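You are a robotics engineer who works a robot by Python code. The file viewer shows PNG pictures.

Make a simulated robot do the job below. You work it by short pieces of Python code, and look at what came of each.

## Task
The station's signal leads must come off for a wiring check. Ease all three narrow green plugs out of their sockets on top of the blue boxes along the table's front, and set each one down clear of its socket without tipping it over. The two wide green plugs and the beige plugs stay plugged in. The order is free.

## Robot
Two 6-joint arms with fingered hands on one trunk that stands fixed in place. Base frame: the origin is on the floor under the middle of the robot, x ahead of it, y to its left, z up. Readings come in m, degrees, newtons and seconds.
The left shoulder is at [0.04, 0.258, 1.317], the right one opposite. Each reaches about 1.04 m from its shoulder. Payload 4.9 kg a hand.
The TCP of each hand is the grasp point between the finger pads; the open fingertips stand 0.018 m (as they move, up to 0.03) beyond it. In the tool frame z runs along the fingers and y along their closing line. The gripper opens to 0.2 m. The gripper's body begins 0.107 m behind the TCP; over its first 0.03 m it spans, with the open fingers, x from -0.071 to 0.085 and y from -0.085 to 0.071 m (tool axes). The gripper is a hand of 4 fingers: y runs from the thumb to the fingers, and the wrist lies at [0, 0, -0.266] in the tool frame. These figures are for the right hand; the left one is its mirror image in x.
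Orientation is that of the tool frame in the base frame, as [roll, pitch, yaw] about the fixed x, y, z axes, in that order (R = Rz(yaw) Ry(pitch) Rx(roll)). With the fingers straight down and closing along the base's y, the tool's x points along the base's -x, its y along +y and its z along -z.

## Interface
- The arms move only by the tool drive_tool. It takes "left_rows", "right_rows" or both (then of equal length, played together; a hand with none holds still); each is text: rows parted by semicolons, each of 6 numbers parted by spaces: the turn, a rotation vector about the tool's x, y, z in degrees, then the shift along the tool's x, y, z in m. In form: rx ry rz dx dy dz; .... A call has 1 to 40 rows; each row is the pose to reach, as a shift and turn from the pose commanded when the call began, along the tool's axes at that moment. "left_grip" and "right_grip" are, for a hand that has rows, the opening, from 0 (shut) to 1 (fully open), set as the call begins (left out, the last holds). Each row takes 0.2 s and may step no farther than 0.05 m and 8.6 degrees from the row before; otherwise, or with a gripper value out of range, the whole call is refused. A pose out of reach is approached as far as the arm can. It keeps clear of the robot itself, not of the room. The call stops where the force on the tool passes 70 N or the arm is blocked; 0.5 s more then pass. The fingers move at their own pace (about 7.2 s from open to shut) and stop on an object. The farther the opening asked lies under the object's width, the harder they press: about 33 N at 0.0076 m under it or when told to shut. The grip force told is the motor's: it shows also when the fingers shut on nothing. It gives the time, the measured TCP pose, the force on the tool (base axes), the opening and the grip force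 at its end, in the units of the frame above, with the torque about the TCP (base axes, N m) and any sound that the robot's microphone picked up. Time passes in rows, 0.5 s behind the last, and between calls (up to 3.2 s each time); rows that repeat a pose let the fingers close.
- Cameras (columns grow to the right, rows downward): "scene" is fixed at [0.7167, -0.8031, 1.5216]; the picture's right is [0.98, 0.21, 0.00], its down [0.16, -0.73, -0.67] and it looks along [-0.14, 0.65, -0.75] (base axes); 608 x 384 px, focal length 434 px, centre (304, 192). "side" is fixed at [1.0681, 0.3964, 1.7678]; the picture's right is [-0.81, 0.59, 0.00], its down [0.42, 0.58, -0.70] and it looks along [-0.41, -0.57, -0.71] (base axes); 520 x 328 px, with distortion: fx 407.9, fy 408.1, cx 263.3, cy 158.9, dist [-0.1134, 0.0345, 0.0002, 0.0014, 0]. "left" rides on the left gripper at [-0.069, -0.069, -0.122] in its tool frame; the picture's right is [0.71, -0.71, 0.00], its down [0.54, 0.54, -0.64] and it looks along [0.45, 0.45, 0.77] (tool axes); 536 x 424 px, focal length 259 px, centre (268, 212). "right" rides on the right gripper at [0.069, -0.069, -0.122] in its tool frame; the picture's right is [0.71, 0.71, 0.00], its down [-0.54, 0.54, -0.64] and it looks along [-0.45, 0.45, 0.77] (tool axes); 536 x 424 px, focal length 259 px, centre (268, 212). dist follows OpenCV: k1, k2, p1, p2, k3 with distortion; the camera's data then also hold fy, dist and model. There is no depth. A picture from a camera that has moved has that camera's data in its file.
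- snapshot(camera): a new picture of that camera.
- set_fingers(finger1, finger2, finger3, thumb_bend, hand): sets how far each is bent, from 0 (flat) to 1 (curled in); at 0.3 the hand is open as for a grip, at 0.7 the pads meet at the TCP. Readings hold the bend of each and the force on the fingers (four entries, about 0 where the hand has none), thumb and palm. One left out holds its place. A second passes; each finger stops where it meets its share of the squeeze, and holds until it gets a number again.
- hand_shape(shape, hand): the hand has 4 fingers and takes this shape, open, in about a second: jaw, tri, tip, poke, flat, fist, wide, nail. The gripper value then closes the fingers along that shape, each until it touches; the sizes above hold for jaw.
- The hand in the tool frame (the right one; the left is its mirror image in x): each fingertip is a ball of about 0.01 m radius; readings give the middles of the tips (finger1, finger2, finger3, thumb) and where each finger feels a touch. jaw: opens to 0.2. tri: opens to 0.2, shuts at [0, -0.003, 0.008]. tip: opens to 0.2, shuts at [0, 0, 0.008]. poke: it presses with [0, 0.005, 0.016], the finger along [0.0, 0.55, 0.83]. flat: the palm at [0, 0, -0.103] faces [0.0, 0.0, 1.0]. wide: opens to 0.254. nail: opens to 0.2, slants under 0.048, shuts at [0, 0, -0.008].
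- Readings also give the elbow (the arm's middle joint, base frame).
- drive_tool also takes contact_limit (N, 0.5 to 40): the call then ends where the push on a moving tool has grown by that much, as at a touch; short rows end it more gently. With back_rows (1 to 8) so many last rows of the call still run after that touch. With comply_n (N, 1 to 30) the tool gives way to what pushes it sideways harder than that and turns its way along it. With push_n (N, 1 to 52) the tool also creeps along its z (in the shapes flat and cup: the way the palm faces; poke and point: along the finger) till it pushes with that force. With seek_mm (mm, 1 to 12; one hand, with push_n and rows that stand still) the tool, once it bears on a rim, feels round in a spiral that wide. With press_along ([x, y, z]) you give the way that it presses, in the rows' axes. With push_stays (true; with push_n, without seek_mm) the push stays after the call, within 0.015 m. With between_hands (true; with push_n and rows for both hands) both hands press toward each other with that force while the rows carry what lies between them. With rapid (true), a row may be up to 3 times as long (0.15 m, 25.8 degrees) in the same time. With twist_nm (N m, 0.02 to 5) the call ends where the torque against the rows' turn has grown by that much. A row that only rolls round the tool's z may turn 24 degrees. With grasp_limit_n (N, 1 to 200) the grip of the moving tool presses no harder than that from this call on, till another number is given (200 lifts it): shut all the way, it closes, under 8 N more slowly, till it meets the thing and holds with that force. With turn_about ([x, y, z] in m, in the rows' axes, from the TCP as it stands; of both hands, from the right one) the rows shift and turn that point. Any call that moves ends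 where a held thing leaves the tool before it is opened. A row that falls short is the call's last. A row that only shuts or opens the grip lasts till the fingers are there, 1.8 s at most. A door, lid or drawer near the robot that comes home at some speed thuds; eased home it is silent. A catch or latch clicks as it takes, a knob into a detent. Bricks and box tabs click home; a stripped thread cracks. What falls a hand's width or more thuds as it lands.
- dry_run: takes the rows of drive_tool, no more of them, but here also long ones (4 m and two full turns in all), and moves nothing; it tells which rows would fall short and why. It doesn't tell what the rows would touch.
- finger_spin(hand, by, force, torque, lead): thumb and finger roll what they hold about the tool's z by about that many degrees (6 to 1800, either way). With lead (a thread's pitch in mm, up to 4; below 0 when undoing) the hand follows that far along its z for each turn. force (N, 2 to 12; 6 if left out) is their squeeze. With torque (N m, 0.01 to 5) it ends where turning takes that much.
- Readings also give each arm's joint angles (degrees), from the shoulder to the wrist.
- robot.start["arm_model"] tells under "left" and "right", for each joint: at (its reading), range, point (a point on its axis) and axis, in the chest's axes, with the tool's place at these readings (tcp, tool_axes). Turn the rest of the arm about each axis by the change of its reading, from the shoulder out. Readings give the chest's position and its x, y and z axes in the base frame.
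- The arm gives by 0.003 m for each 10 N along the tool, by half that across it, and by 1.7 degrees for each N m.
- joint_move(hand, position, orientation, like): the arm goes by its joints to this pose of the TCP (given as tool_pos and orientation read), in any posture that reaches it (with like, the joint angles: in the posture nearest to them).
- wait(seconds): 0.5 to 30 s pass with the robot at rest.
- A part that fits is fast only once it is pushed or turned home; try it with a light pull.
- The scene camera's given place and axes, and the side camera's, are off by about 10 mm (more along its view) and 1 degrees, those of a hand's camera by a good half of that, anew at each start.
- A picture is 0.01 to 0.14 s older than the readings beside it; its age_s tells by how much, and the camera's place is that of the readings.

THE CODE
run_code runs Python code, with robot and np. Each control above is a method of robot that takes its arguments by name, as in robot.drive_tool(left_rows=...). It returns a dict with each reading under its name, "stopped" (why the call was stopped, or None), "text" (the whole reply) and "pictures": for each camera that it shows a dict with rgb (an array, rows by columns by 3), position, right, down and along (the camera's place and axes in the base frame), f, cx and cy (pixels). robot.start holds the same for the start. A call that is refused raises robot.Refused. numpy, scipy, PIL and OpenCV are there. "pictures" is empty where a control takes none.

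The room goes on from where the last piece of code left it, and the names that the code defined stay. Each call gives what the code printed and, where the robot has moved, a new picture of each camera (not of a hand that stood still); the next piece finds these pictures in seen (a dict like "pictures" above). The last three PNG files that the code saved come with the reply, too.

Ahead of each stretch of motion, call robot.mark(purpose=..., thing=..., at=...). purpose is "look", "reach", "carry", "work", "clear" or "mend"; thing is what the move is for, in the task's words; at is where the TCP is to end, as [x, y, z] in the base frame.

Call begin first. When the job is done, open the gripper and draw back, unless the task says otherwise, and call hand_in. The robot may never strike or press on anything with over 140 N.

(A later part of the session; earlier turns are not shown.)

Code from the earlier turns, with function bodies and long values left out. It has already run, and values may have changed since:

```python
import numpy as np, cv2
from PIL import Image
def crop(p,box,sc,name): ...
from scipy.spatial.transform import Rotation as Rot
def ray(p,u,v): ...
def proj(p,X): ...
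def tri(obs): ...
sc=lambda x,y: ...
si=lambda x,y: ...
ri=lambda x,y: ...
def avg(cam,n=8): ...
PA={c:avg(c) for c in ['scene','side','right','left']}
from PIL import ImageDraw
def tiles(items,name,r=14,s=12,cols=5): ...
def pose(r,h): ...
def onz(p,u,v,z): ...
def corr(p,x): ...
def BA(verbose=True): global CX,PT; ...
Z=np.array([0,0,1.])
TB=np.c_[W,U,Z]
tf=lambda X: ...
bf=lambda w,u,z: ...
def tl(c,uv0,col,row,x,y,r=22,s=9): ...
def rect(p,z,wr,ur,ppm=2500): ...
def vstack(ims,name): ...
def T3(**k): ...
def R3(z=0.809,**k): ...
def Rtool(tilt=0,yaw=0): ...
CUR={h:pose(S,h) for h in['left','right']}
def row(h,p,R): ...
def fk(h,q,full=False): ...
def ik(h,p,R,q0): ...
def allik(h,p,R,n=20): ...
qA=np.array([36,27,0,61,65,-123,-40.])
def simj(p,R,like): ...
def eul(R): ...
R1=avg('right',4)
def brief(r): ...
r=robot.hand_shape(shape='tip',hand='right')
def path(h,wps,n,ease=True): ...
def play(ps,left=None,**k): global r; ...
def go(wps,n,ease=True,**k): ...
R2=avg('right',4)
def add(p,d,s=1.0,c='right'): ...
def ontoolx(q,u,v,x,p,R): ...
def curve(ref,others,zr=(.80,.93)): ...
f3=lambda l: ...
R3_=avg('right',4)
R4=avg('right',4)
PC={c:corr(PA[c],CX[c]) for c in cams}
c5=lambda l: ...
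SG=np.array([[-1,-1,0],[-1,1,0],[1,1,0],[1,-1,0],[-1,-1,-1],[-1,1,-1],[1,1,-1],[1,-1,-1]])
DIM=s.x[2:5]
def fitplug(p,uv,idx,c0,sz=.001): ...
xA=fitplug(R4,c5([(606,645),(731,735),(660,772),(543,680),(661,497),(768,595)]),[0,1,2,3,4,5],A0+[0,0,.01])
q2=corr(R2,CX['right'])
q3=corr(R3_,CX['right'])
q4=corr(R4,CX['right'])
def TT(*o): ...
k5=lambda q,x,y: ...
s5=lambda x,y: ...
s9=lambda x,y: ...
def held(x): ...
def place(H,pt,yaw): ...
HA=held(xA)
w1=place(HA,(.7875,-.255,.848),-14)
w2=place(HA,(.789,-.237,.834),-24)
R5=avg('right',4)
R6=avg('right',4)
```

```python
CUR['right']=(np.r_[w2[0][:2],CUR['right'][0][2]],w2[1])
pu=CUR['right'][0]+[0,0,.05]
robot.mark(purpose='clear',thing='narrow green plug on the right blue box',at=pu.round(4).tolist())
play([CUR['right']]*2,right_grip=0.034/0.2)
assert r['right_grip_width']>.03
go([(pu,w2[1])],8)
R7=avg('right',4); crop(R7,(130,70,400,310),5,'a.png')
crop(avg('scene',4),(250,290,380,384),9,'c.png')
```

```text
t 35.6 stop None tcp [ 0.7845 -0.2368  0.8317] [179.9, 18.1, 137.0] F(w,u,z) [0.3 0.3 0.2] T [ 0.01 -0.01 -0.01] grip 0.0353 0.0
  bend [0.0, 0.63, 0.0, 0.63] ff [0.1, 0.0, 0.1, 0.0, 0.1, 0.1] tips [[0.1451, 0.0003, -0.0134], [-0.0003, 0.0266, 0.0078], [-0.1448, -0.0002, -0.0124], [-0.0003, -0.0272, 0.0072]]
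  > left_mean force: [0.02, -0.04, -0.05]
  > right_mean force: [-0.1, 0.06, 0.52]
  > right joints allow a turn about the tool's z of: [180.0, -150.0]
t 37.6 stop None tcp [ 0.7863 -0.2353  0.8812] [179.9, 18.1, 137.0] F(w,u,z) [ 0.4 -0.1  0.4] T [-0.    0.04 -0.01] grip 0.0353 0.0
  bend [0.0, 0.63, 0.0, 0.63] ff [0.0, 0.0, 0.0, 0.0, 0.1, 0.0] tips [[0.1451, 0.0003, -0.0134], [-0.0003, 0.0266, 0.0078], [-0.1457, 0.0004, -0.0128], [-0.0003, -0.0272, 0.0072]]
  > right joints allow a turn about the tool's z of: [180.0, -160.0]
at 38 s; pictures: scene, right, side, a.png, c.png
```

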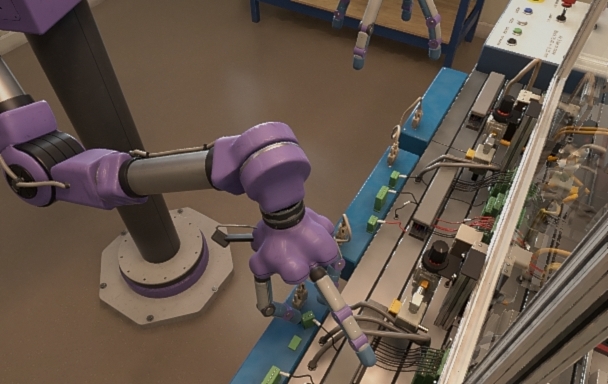

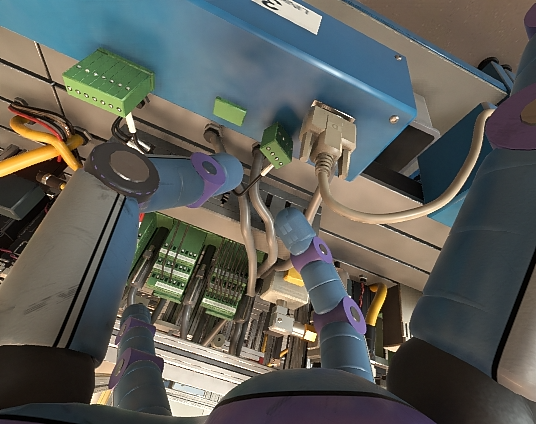

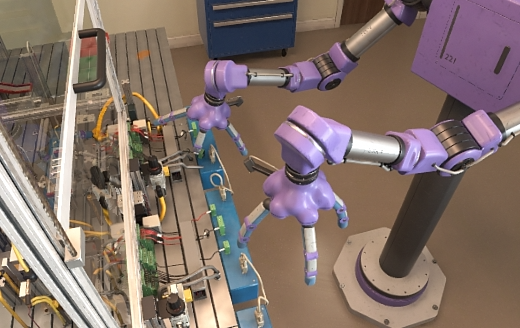

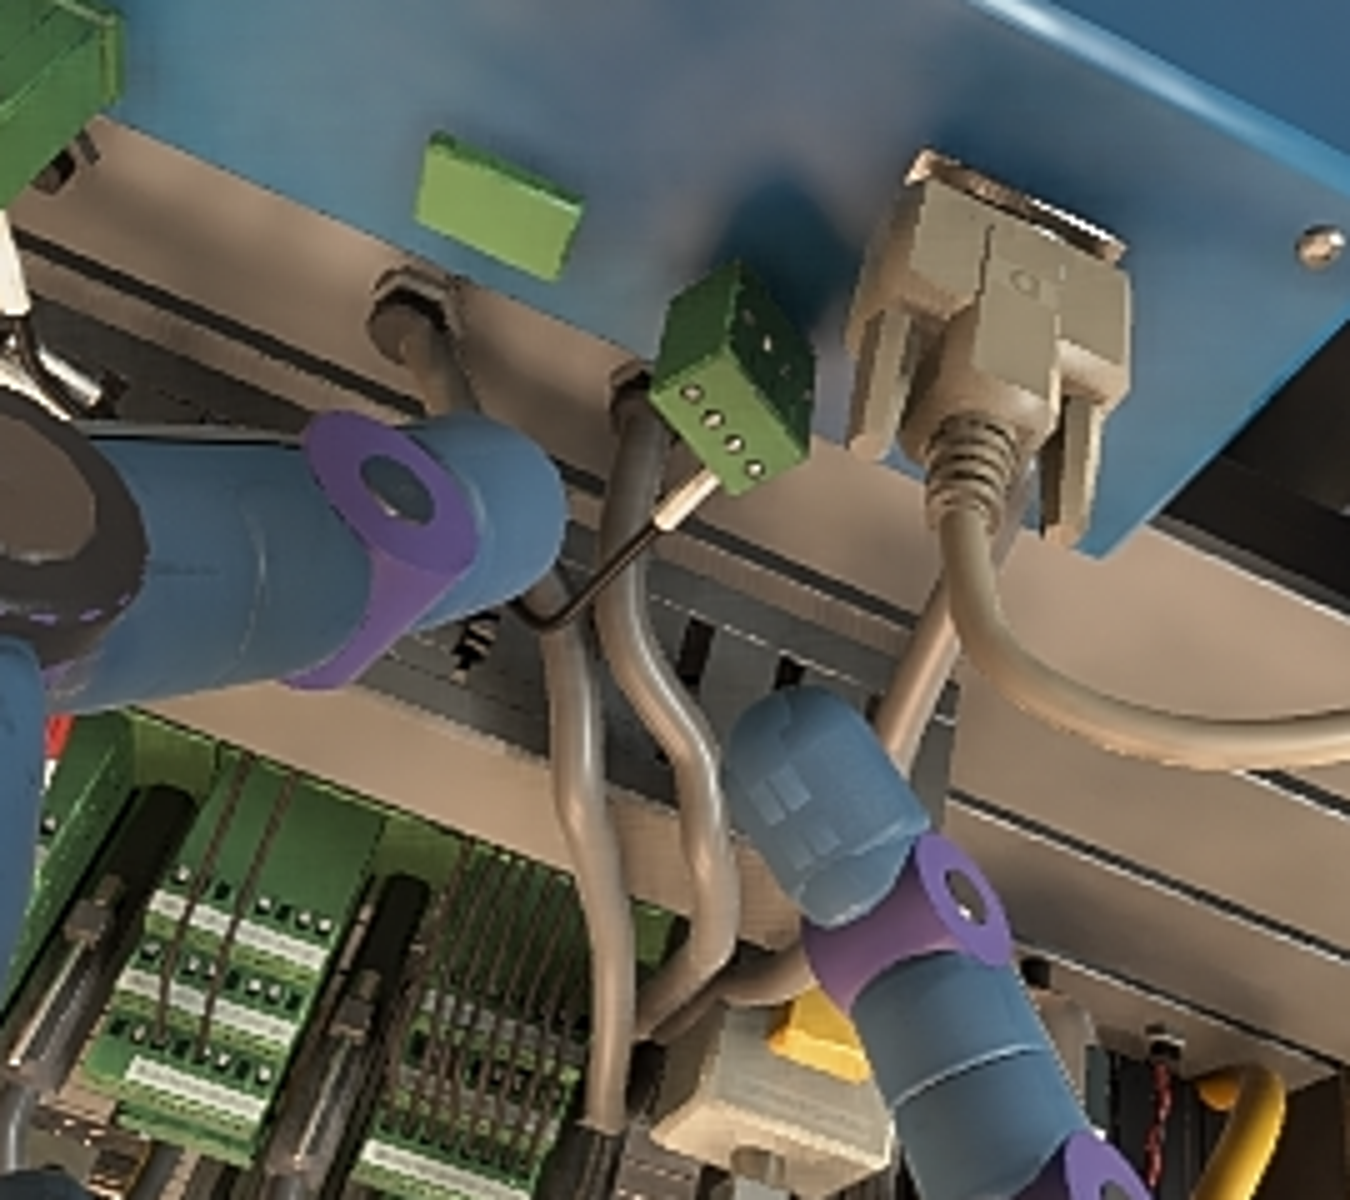

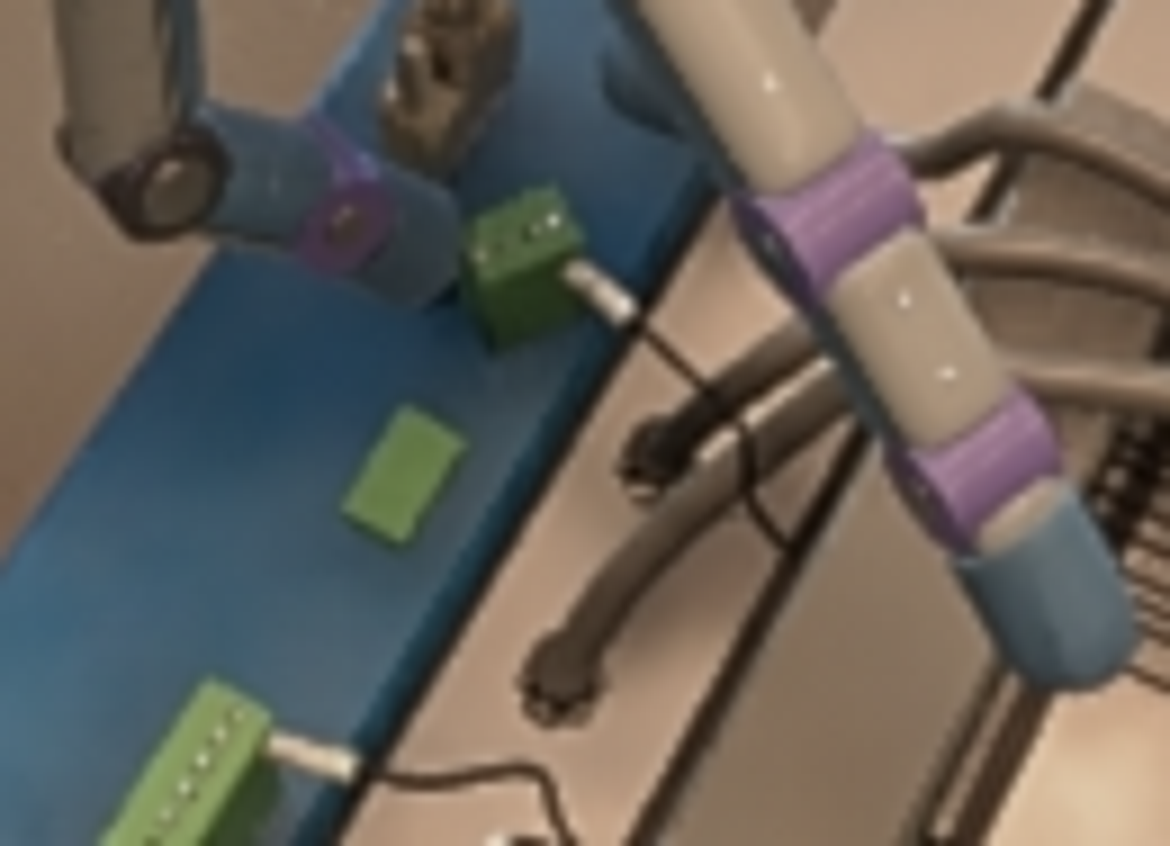

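```python
q7=corr(R7,CX['right']); q1=corr(R1,CX['right'])
L=lambda c:np.linalg.norm(np.diff(c,axis=0),axis=1).sum()
c1=curve((PC['scene'],[s9(*a)[1:] for a in [(630,315),(690,370),(742,422),(750,460),(750,500),(790,548)]]),[(q7,[k5(0,*a)[1:] for a in [(662,522),(610,575),(560,622),(540,626),(515,603),(500,585)]]),(corr(R6,CX['right']),[k5(0,*a)[1:] for a in [(598,777),(545,825),(490,870),(455,875),(420,845),(400,820)]])])
c0=curve((q3,[k5(0,*a)[1:] for a in [(603,800),(562,852),(543,930),(480,897),(425,897)]]),[(PC['scene'],[s5(*a)[1:] for a in [(402,1041),(450,1050),(490,1048),(508,1078),(535,1102)]])])
print('len0',L(c0),'len1',L(c1))
xA2=fitplug(R7,c5([(728,347),(809,455),(734,493),(649,393),(739,260),(814,362)]),[0,1,2,3,4,5],np.array([.789,-.237,.8235]))
crop(R1,(300,150,440,320),8,'a.png')
crop(PA['scene'],(310,130,470,290),8,'b.png')
crop(PA['side'],(150,160,280,300),9,'c.png')
```

```text
[ 0.814 -0.247  0.85 ] 0.6
   [ 0.827 -0.248  0.845] 0.5
   [ 0.839 -0.25   0.84 ] 0.4
   [ 0.843 -0.254  0.836] 0.5
   [ 0.846 -0.259  0.832] 0.8
   [ 0.855 -0.26   0.825] 2.4
   [ 0.809 -0.268  0.835] 0.0
   [ 0.814 -0.269  0.843] 0.0
   [ 0.834 -0.257  0.84 ] 0.6
   [ 0.848 -0.261  0.83 ] 0.1
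   [ 0.854 -0.267  0.831] 2.9
len0 0.060019442897160526 len1 0.05302251670705037
pinch pt [ 0.7878 -0.2381  0.8239] rot about w,u,z [ -2.4  -9.6 -33.1] [-0.5  0.3 -0.3 -0.4  0.1 -0.   0.8 -0.1  0.2 -0.1 -0.2  0.2  0.4]
at 38 s; pictures: a.png, b.png, c.png
```

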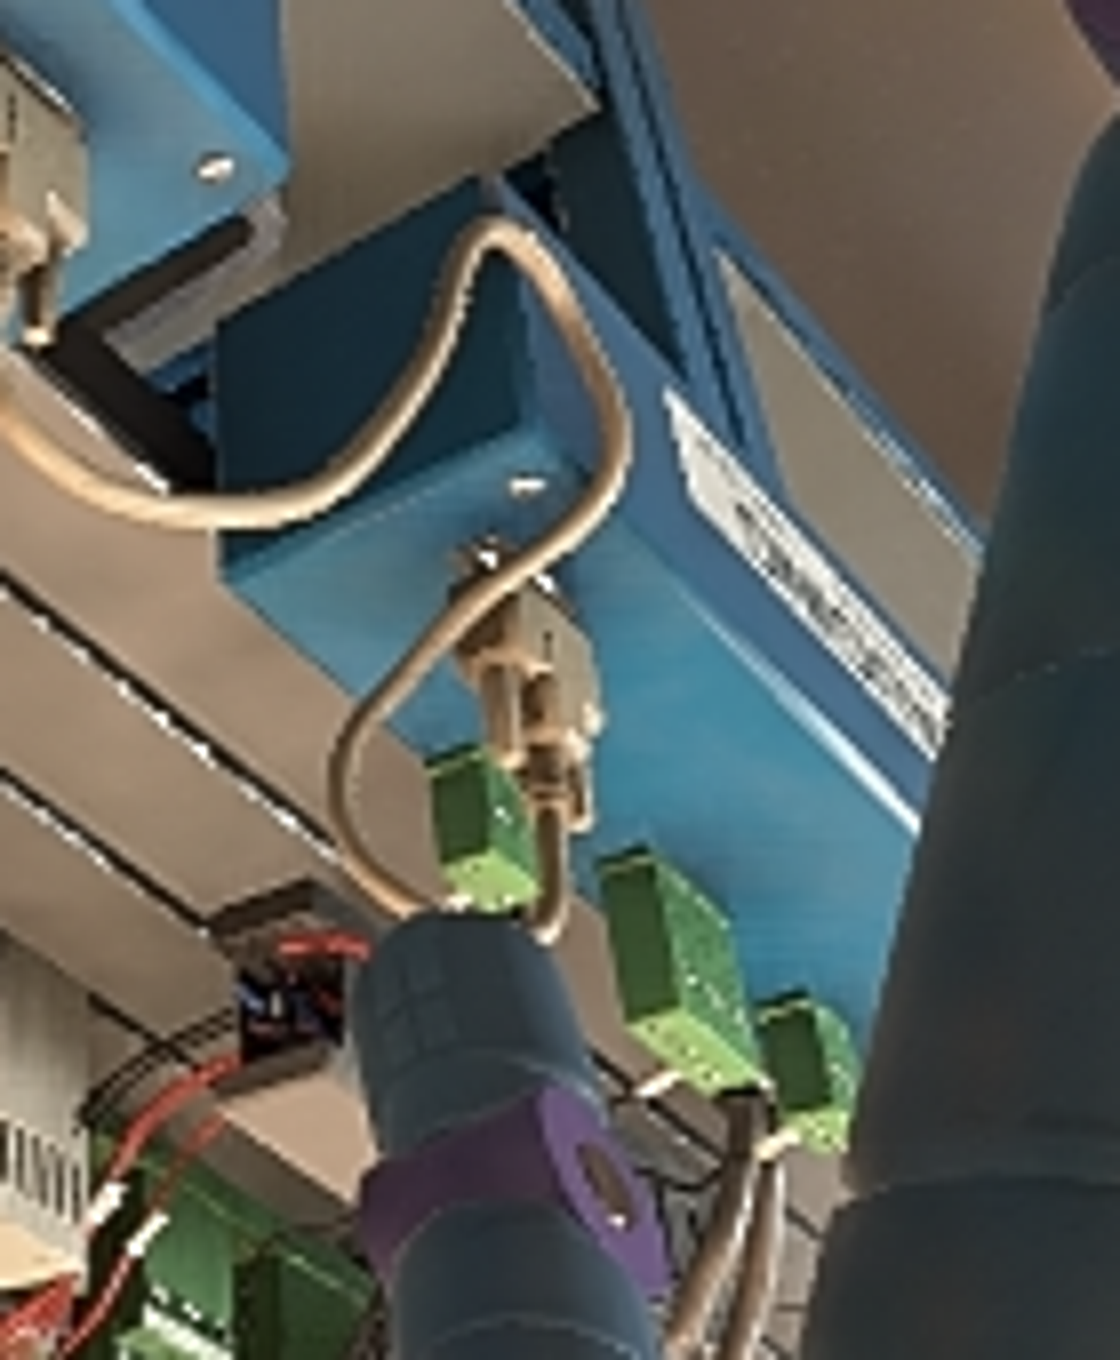

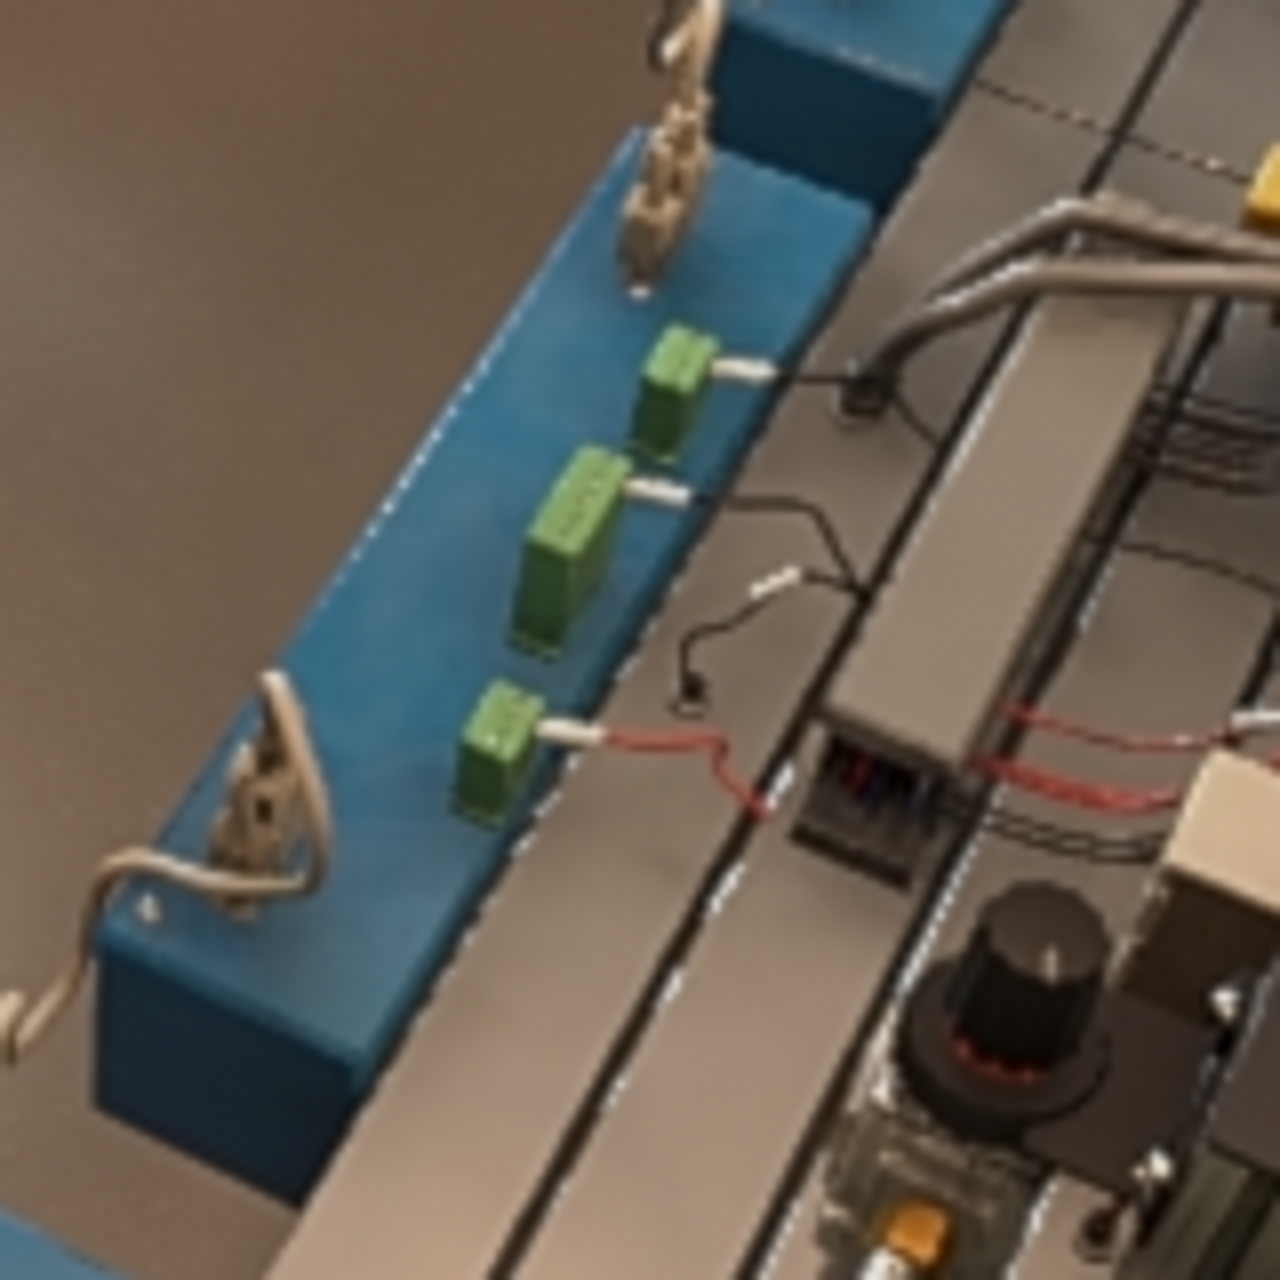

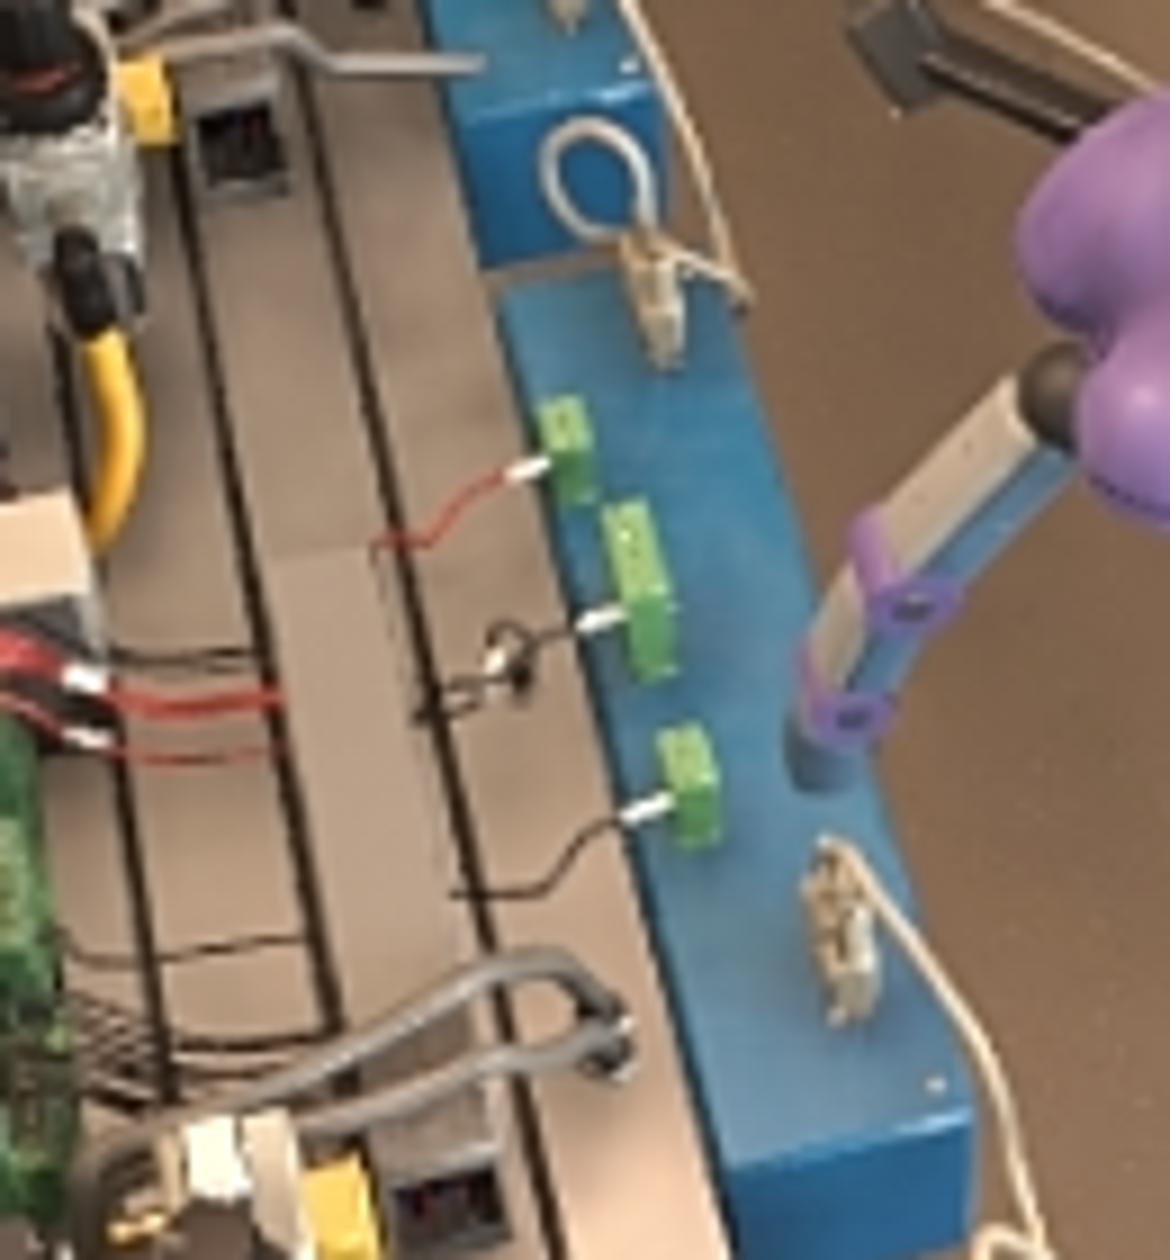

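```python
R8=avg('right',8); S8=avg('scene',8); D8=avg('side',8)
EDG=[(0,1),(1,2),(2,3),(3,0),(0,4),(1,5),(2,6),(3,7),(4,5),(5,6),(6,7),(7,4)]
def overlay(items,xs,name,s=None):
    ims=[]
    for p,c,rr in items:
        q=corr(p,CX[c]); u,v=proj(q,bf(*xs[0][:3])); u0,v0=int(u)-rr,int(v)-rr; k=270//rr
        im=Image.fromarray(np.clip(p['rgb']*1.5,0,255).astype(np.uint8)).crop((u0,v0,u0+2*rr,v0+2*rr)).resize((2*rr*k,)*2,Image.BICUBIC)
        im2=im.copy(); d=ImageDraw.Draw(im2); print(c,'origin',u0,v0,'scale',k)
        for x,col in zip(xs,['red','cyan']):
            uv=(proj(q,(x[:3]+Rot.from_rotvec(x[3:]).apply(SG*DIM+[0,0,.01]))@TB.T)-[u0,v0])*k
            for a,b in EDG: d.line([*uv[a],*uv[b]],fill=col)
        ims.append((im,im2))
    o=Image.new('RGB',(540*len(ims),1080))
    for i,(a,b) in enumerate(ims): o.paste(a,(540*i,0));o.paste(b,(540*i,540))
    o.save(name)
overlay([(R8,'right',30),(S8,'scene',15),(D8,'side',15)],[xA2,np.array([.789,-.237,.8235,0,0,np.radians(-26)])],'a.png')
```

```text
right origin 247 117 scale 9
scene origin 293 305 scale 18
side origin 186 139 scale 18
at 38 s; pictures: a.png
```

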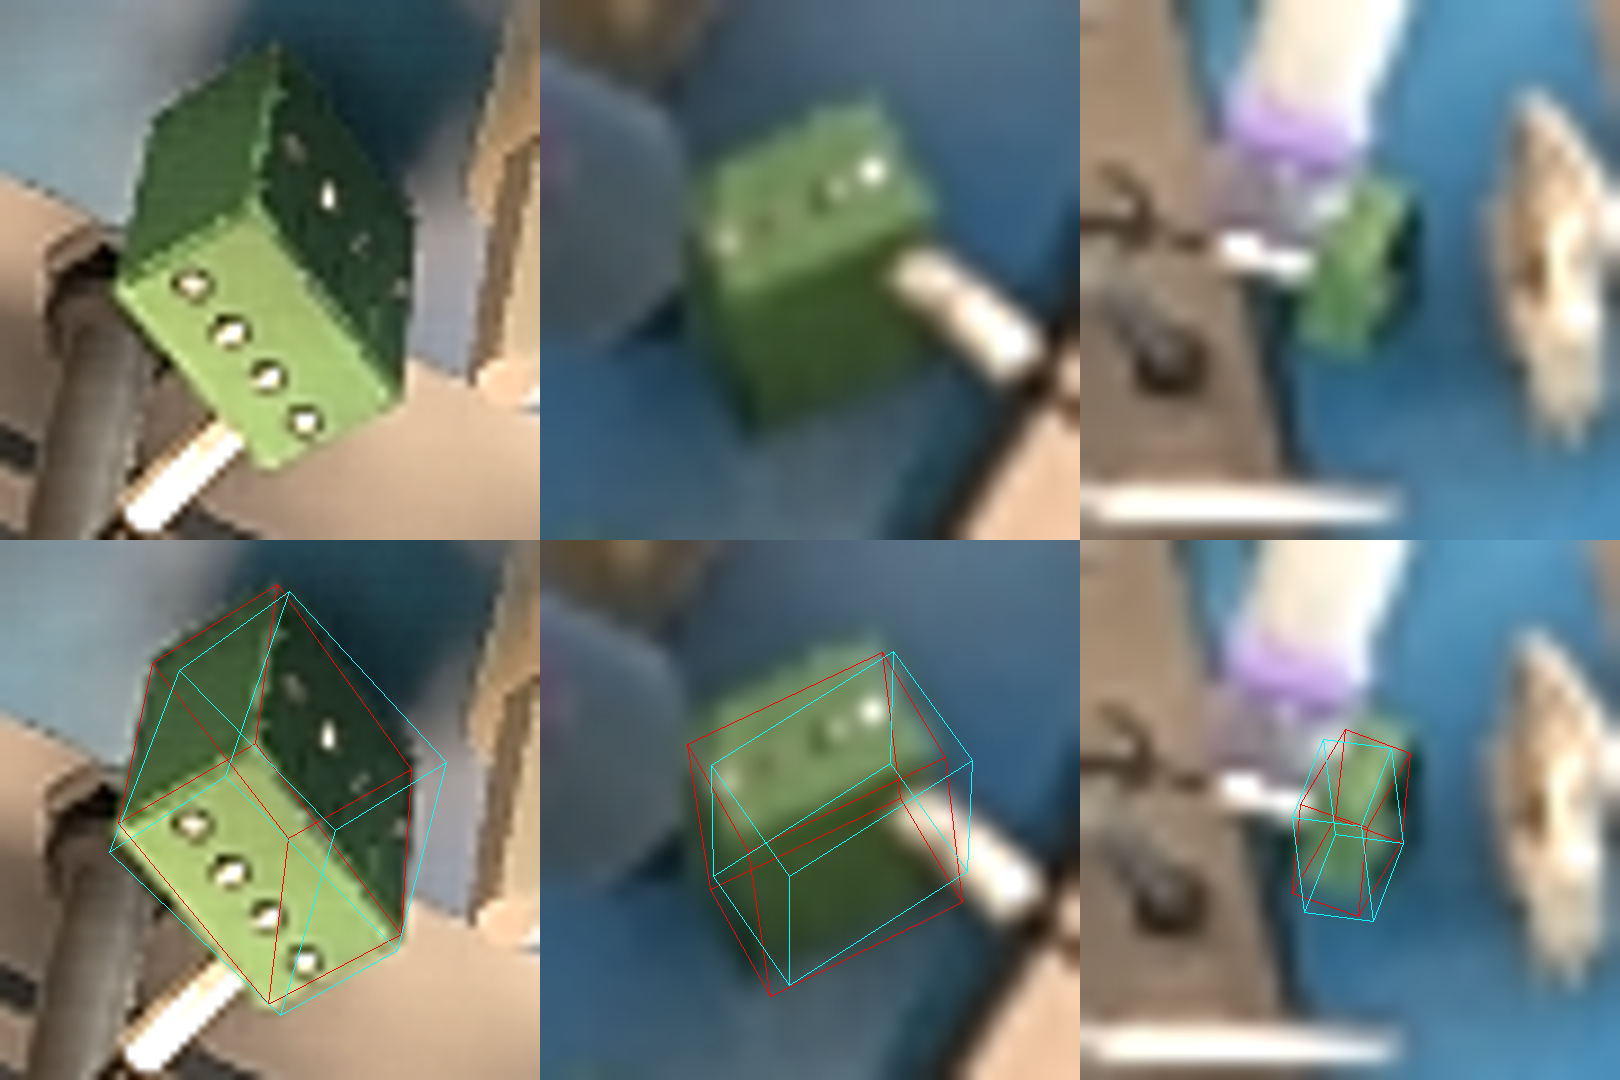

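```python
q8=corr(R8,CX['right']); q6=corr(R6,CX['right']); q5=corr(R5,CX['right'])
print('sleeve',TT((q8,247+140/9,117+520/9),(PC['scene'],293+485/18,305+358/18),(PC['side'],186+142/18,139+243/18)))
print('top',TT((q8,247+263/9,117+342/9),(PC['scene'],293+273/18,305+196/18),(PC['side'],186+285/18,139+230/18)))
def bright(p,g=1.6): q=dict(p); q['rgb']=(255*(p['rgb']/255.)**(1/g)).astype(np.uint8); return q
crop(bright(S8),(290,295,370,375),14,'a.png')
crop(bright(D8),(150,130,220,180),18,'b.png')
crop(bright(PA['side']),(150,130,220,180),18,'c.png')
print('grey1'); g1=curve((q3,[k5(0,*a)[1:] for a in [(470,650),(505,800),(540,950),(548,1050),(525,1150)]]),[(PC['scene'],[s5(*a)[1:] for a in [(412,1178),(440,1120),(490,1070),(570,1010),(605,997),(800,1022),(990,1045)]])])
print('grey2'); g2=curve((q3,[k5(0,*a)[1:] for a in [(660,790),(635,880),(625,950),(650,1040),(655,1150)]]),[(PC['scene'],[s5(*a)[1:] for a in [(465,1050),(510,1010),(600,950),(640,936),(720,955),(850,1005)]])])
```

```text
sleeve (array([ 0.8102, -0.2403,  0.8351]), [[-1.1, 0.3], [-0.1, -0.2], [0.1, 0.2]])
top (array([ 0.7851, -0.2371,  0.8354]), [[0.2, 0.2], [-0.4, -0.0], [-0.2, 0.1]])
grey1
   [ 0.828 -0.286  0.806] 0.3
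   [ 0.832 -0.27   0.824] 0.0
   [ 0.843 -0.251  0.837] 0.0
   [ 0.851 -0.24   0.847] 0.2
   [ 0.858 -0.236  0.86 ] 0.2
grey2
   [ 0.825 -0.246  0.81 ] 0.0
   [ 0.83  -0.244  0.825] 0.3
   [ 0.834 -0.241  0.835] 0.2
   [ 0.843 -0.226  0.841] 0.0
   [ 0.882 -0.189  0.834] 0.1
at 38 s; pictures: a.png, b.png, c.png
```

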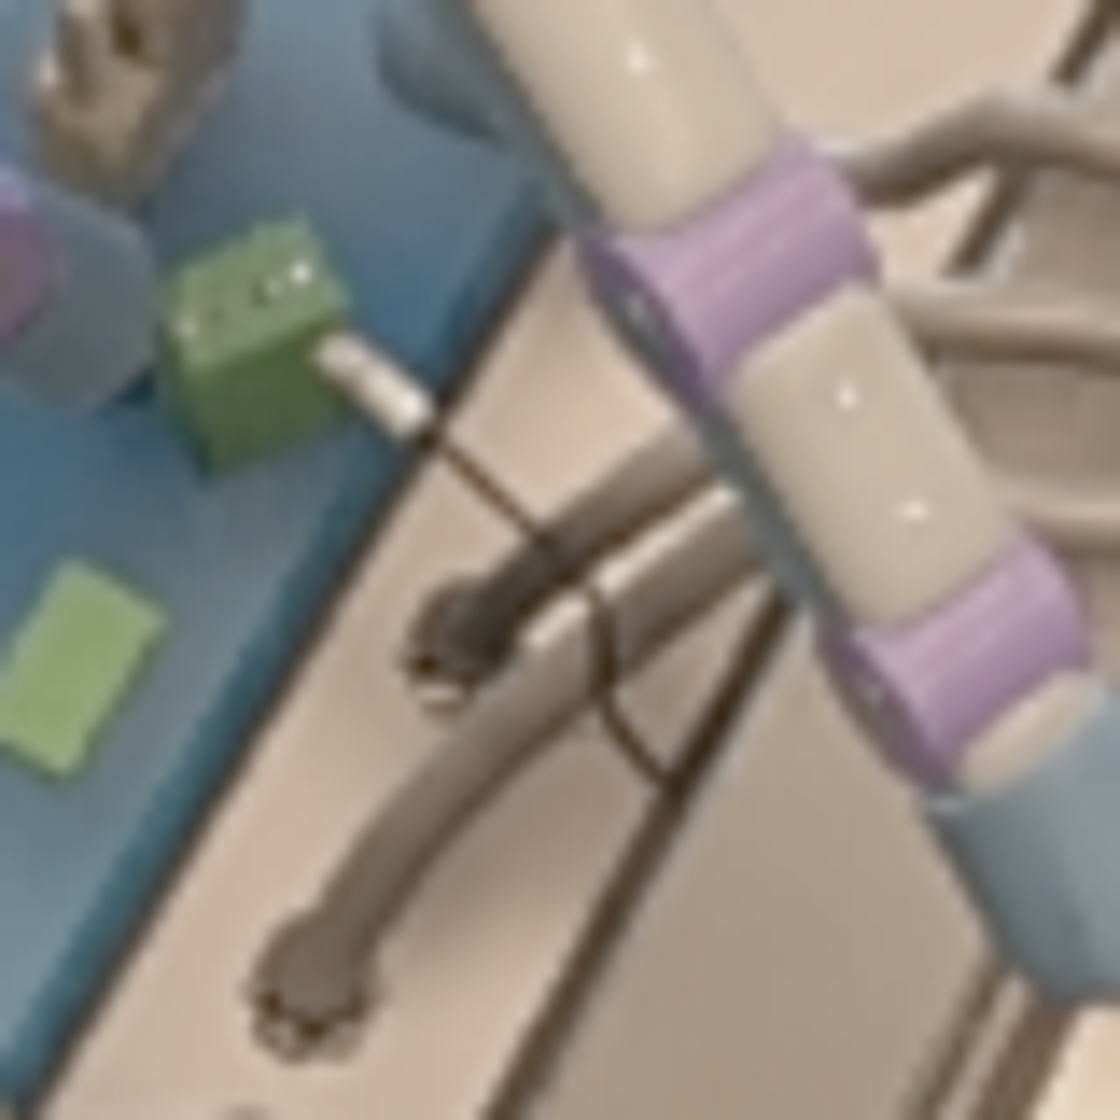

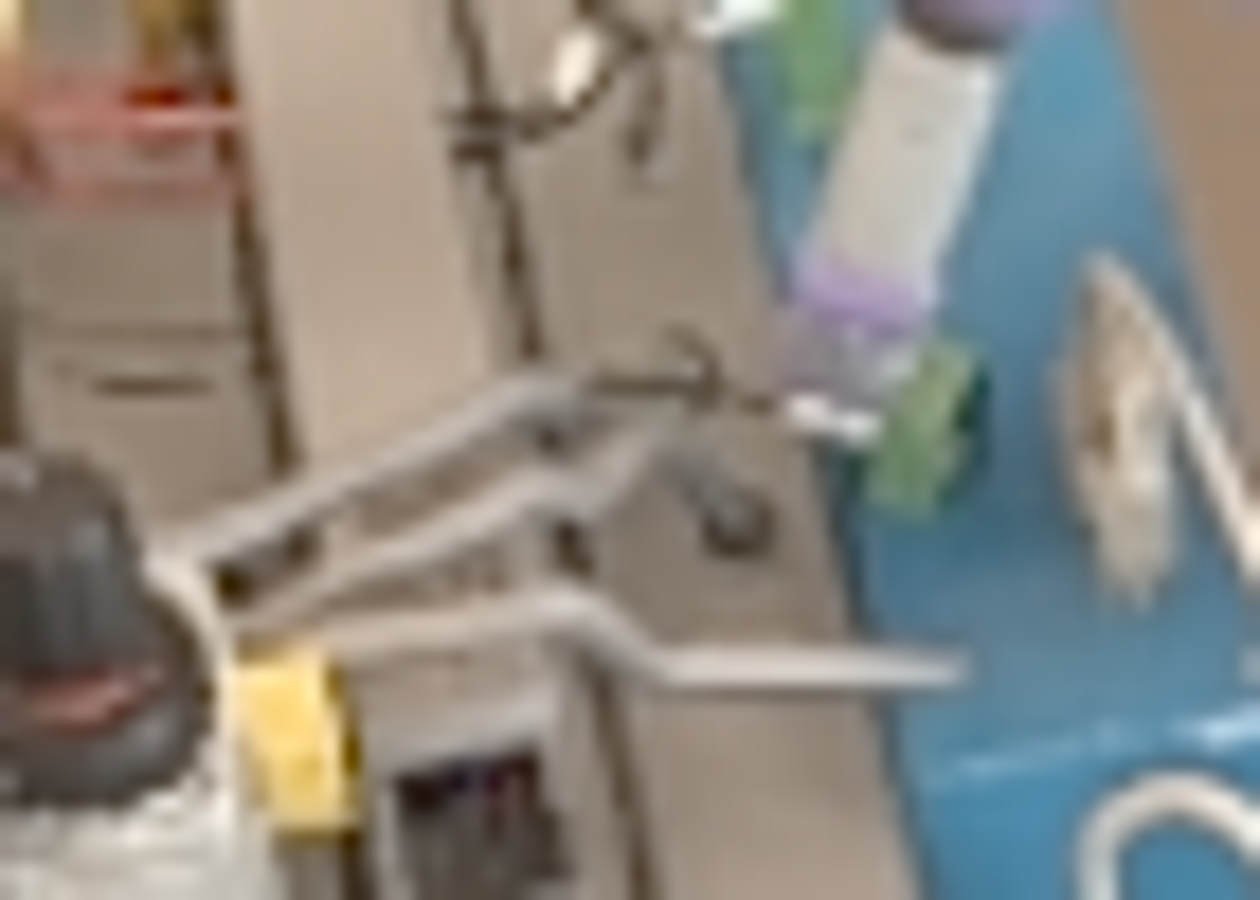

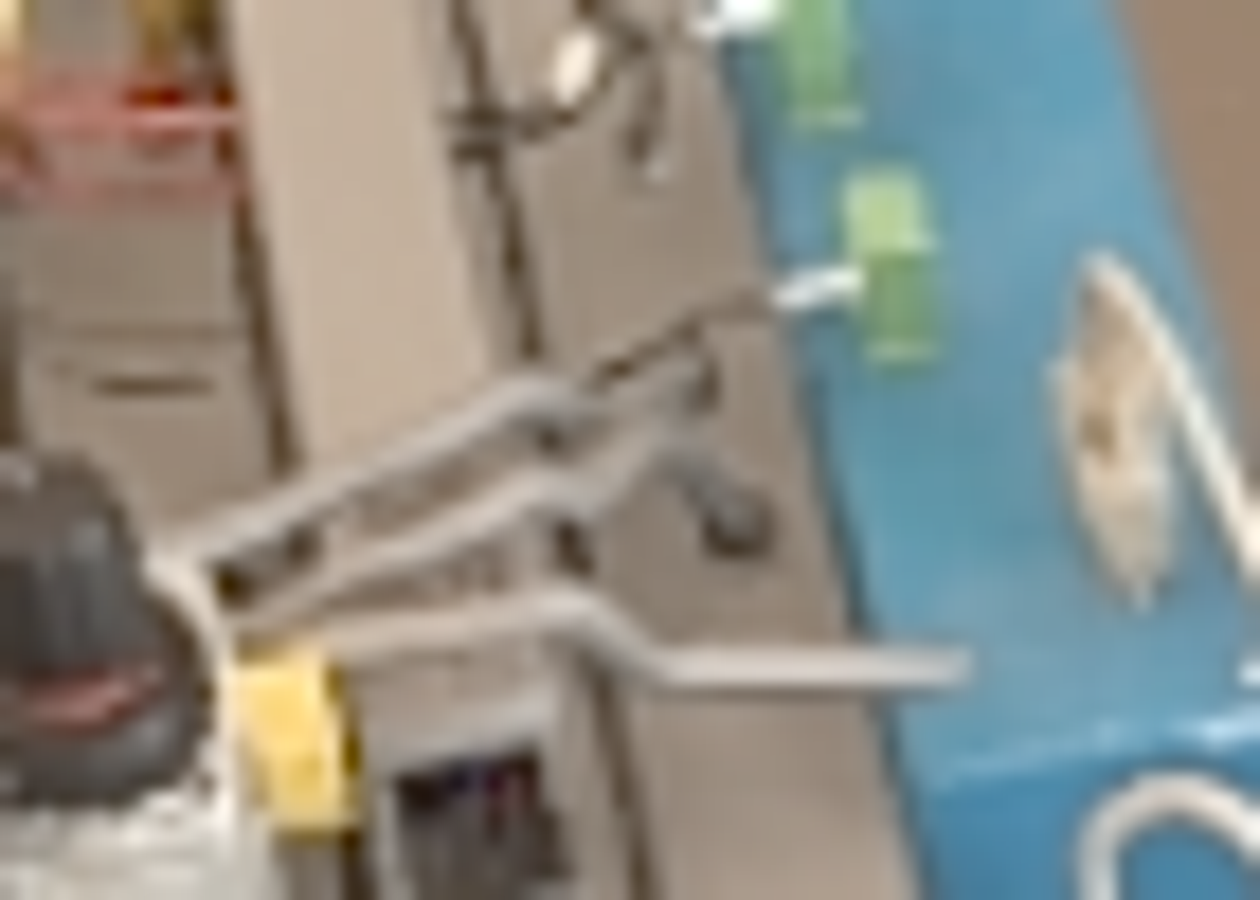

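```python
s8=lambda l:[(310+x/8,130+y/8) for x,y in l]; d9=lambda l:[(150+x/9,160+y/9) for x,y in l]; r8=lambda l:[(300+x/8,150+y/8) for x,y in l]
print('B'); lB=curve((PC['side'],d9([(548,462),(507,474),(470,497),(445,525),(428,545),(400,541),(372,545)])),[(PC['scene'],s8([(535,727),(605,737),(660,743),(722,738),(718,768),(740,795),(770,813)]))],zr=(.80,.86))
print('B end',TT((PC['side'],*d9([(372,545)])[0]),(PC['scene'],*s8([(770,813)])[0]),(q2,1133/3,929/3),(q1,*r8([(280,945)])[0])))
print('B bend',TT((PC['scene'],*s8([(722,738)])[0]),(q2,1185/3,941/3)))
print('B sl',TT((PC['scene'],*s8([(605,737)])[0]),(q2,1219/3,924/3),(PC['side'],*d9([(507,474)])[0])))
print('C'); lC=curve((PC['side'],d9([(670,802),(625,818),(585,842),(560,872),(540,890),(495,892),(452,893)])),[(PC['scene'],s8([(712,366),(775,375),(830,381),(890,378),(897,402),(915,425),(940,442)]))],zr=(.80,.86))
print('loop'); cab2=curve((q1,r8([(552,800),(552,900),(400,905),(345,830),(345,740),(420,655),(520,570),(615,480),(600,370)])),[(PC['scene'],s8([(262,790),(268,730),(272,678),(305,760),(322,840),(305,885),(230,885),(130,860),(100,885),(80,970)])),(PC['side'],d9([(650,260),(645,190),(625,140),(590,122),(553,145),(552,190),(590,235),(680,255),(745,295)]))])
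print('cab3'); cab3=curve((PC['side'],d9([(828,845),(870,890),(920,955),(970,1030),(1010,1130)])),[(PC['scene'],f3([(1183,450),(1192,405),(1194,378),(1182,390),(1178,410)])),(PC['left'],f3([(715,-200),(722,0),(727,100),(700,160),(640,230)]))],zr=(.78,.93))
print('table: T-slot',R3(scene=(.855,-.06),right=(.842,-.06)),'duct foot',TT((PC['scene'],*s8([(793,838)])[0]),(q1,*r8([(310,882)])[0]),(q2,1133/3,886/3)))
print('box2 back corner',TT((PC['scene'],*s8([(358,1070)])[0]),(q1,*r8([(222,580)])[0]),(PC['side'],*d9([(503,290)])[0])))
crop(bright(R2),(350,270,430,340),14,'a.png')
crop(bright(R3_),(205,215,275,270),16,'b.png')
```

```text
B
   [0.804 0.008 0.832] 0.1
   [0.818 0.012 0.835] 0.2
   [0.831 0.017 0.834] 0.2
   [0.84  0.025 0.833] 0.0
   [0.847 0.024 0.824] 0.2
   [0.855 0.02  0.824] 0.0
   [0.864 0.019 0.824] 0.9
B end (array([0.8635, 0.0187, 0.8246]), [[0.0, -0.3], [0.7, 0.2], [-0.3, 0.2], [0.8, -0.4]])
B bend (array([0.8437, 0.0295, 0.8308]), [[-0.0, -0.1], [-0.2, -0.1]])
B sl (array([0.8189, 0.0115, 0.8353]), [[-0.2, -0.1], [0.6, -0.2], [-0.4, 0.0]])
C
   [0.795 0.143 0.834] 0.1
   [0.809 0.146 0.836] 0.0
   [0.822 0.151 0.836] 0.1
   [0.831 0.158 0.835] 0.1
   [0.838 0.162 0.834] 0.1
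   [0.85  0.156 0.828] 0.0
   [0.863 0.153 0.829] 3.0
loop
   [ 0.756 -0.054  0.868] 0.3
   [ 0.757 -0.057  0.891] 0.1
   [ 0.777 -0.075  0.895] 1.3
   [ 0.783 -0.082  0.88 ] 0.9
   [ 0.775 -0.093  0.87 ] 0.1
   [ 0.768 -0.074  0.84 ] 0.2
   [ 0.747 -0.072  0.828] 0.5
   [ 0.728 -0.065  0.81 ] 0.2
   [ 0.719 -0.084  0.8  ] 4.9
cab3
   [0.763 0.213 0.906] 5.7
   [0.754 0.224 0.897] 3.2
   [0.744 0.239 0.882] 0.4
   [0.734 0.253 0.86 ] 0.6
   [0.727 0.27  0.83 ] 0.4
table: T-slot (array([ 0.8523, -0.0489,  0.7956]), [array([ 0. , -1.3]), array([-1. , -0.7])]) duct foot (array([0.867 , 0.0367, 0.7944]), [[0.1, 0.2], [0.2, -0.7], [0.0, 1.1]])
box2 back corner (array([ 0.8035, -0.0876,  0.8088]), [[0.5, -0.8], [0.4, -1.3], [-0.5, -0.3]])
at 38 s; pictures: a.png, b.png
```

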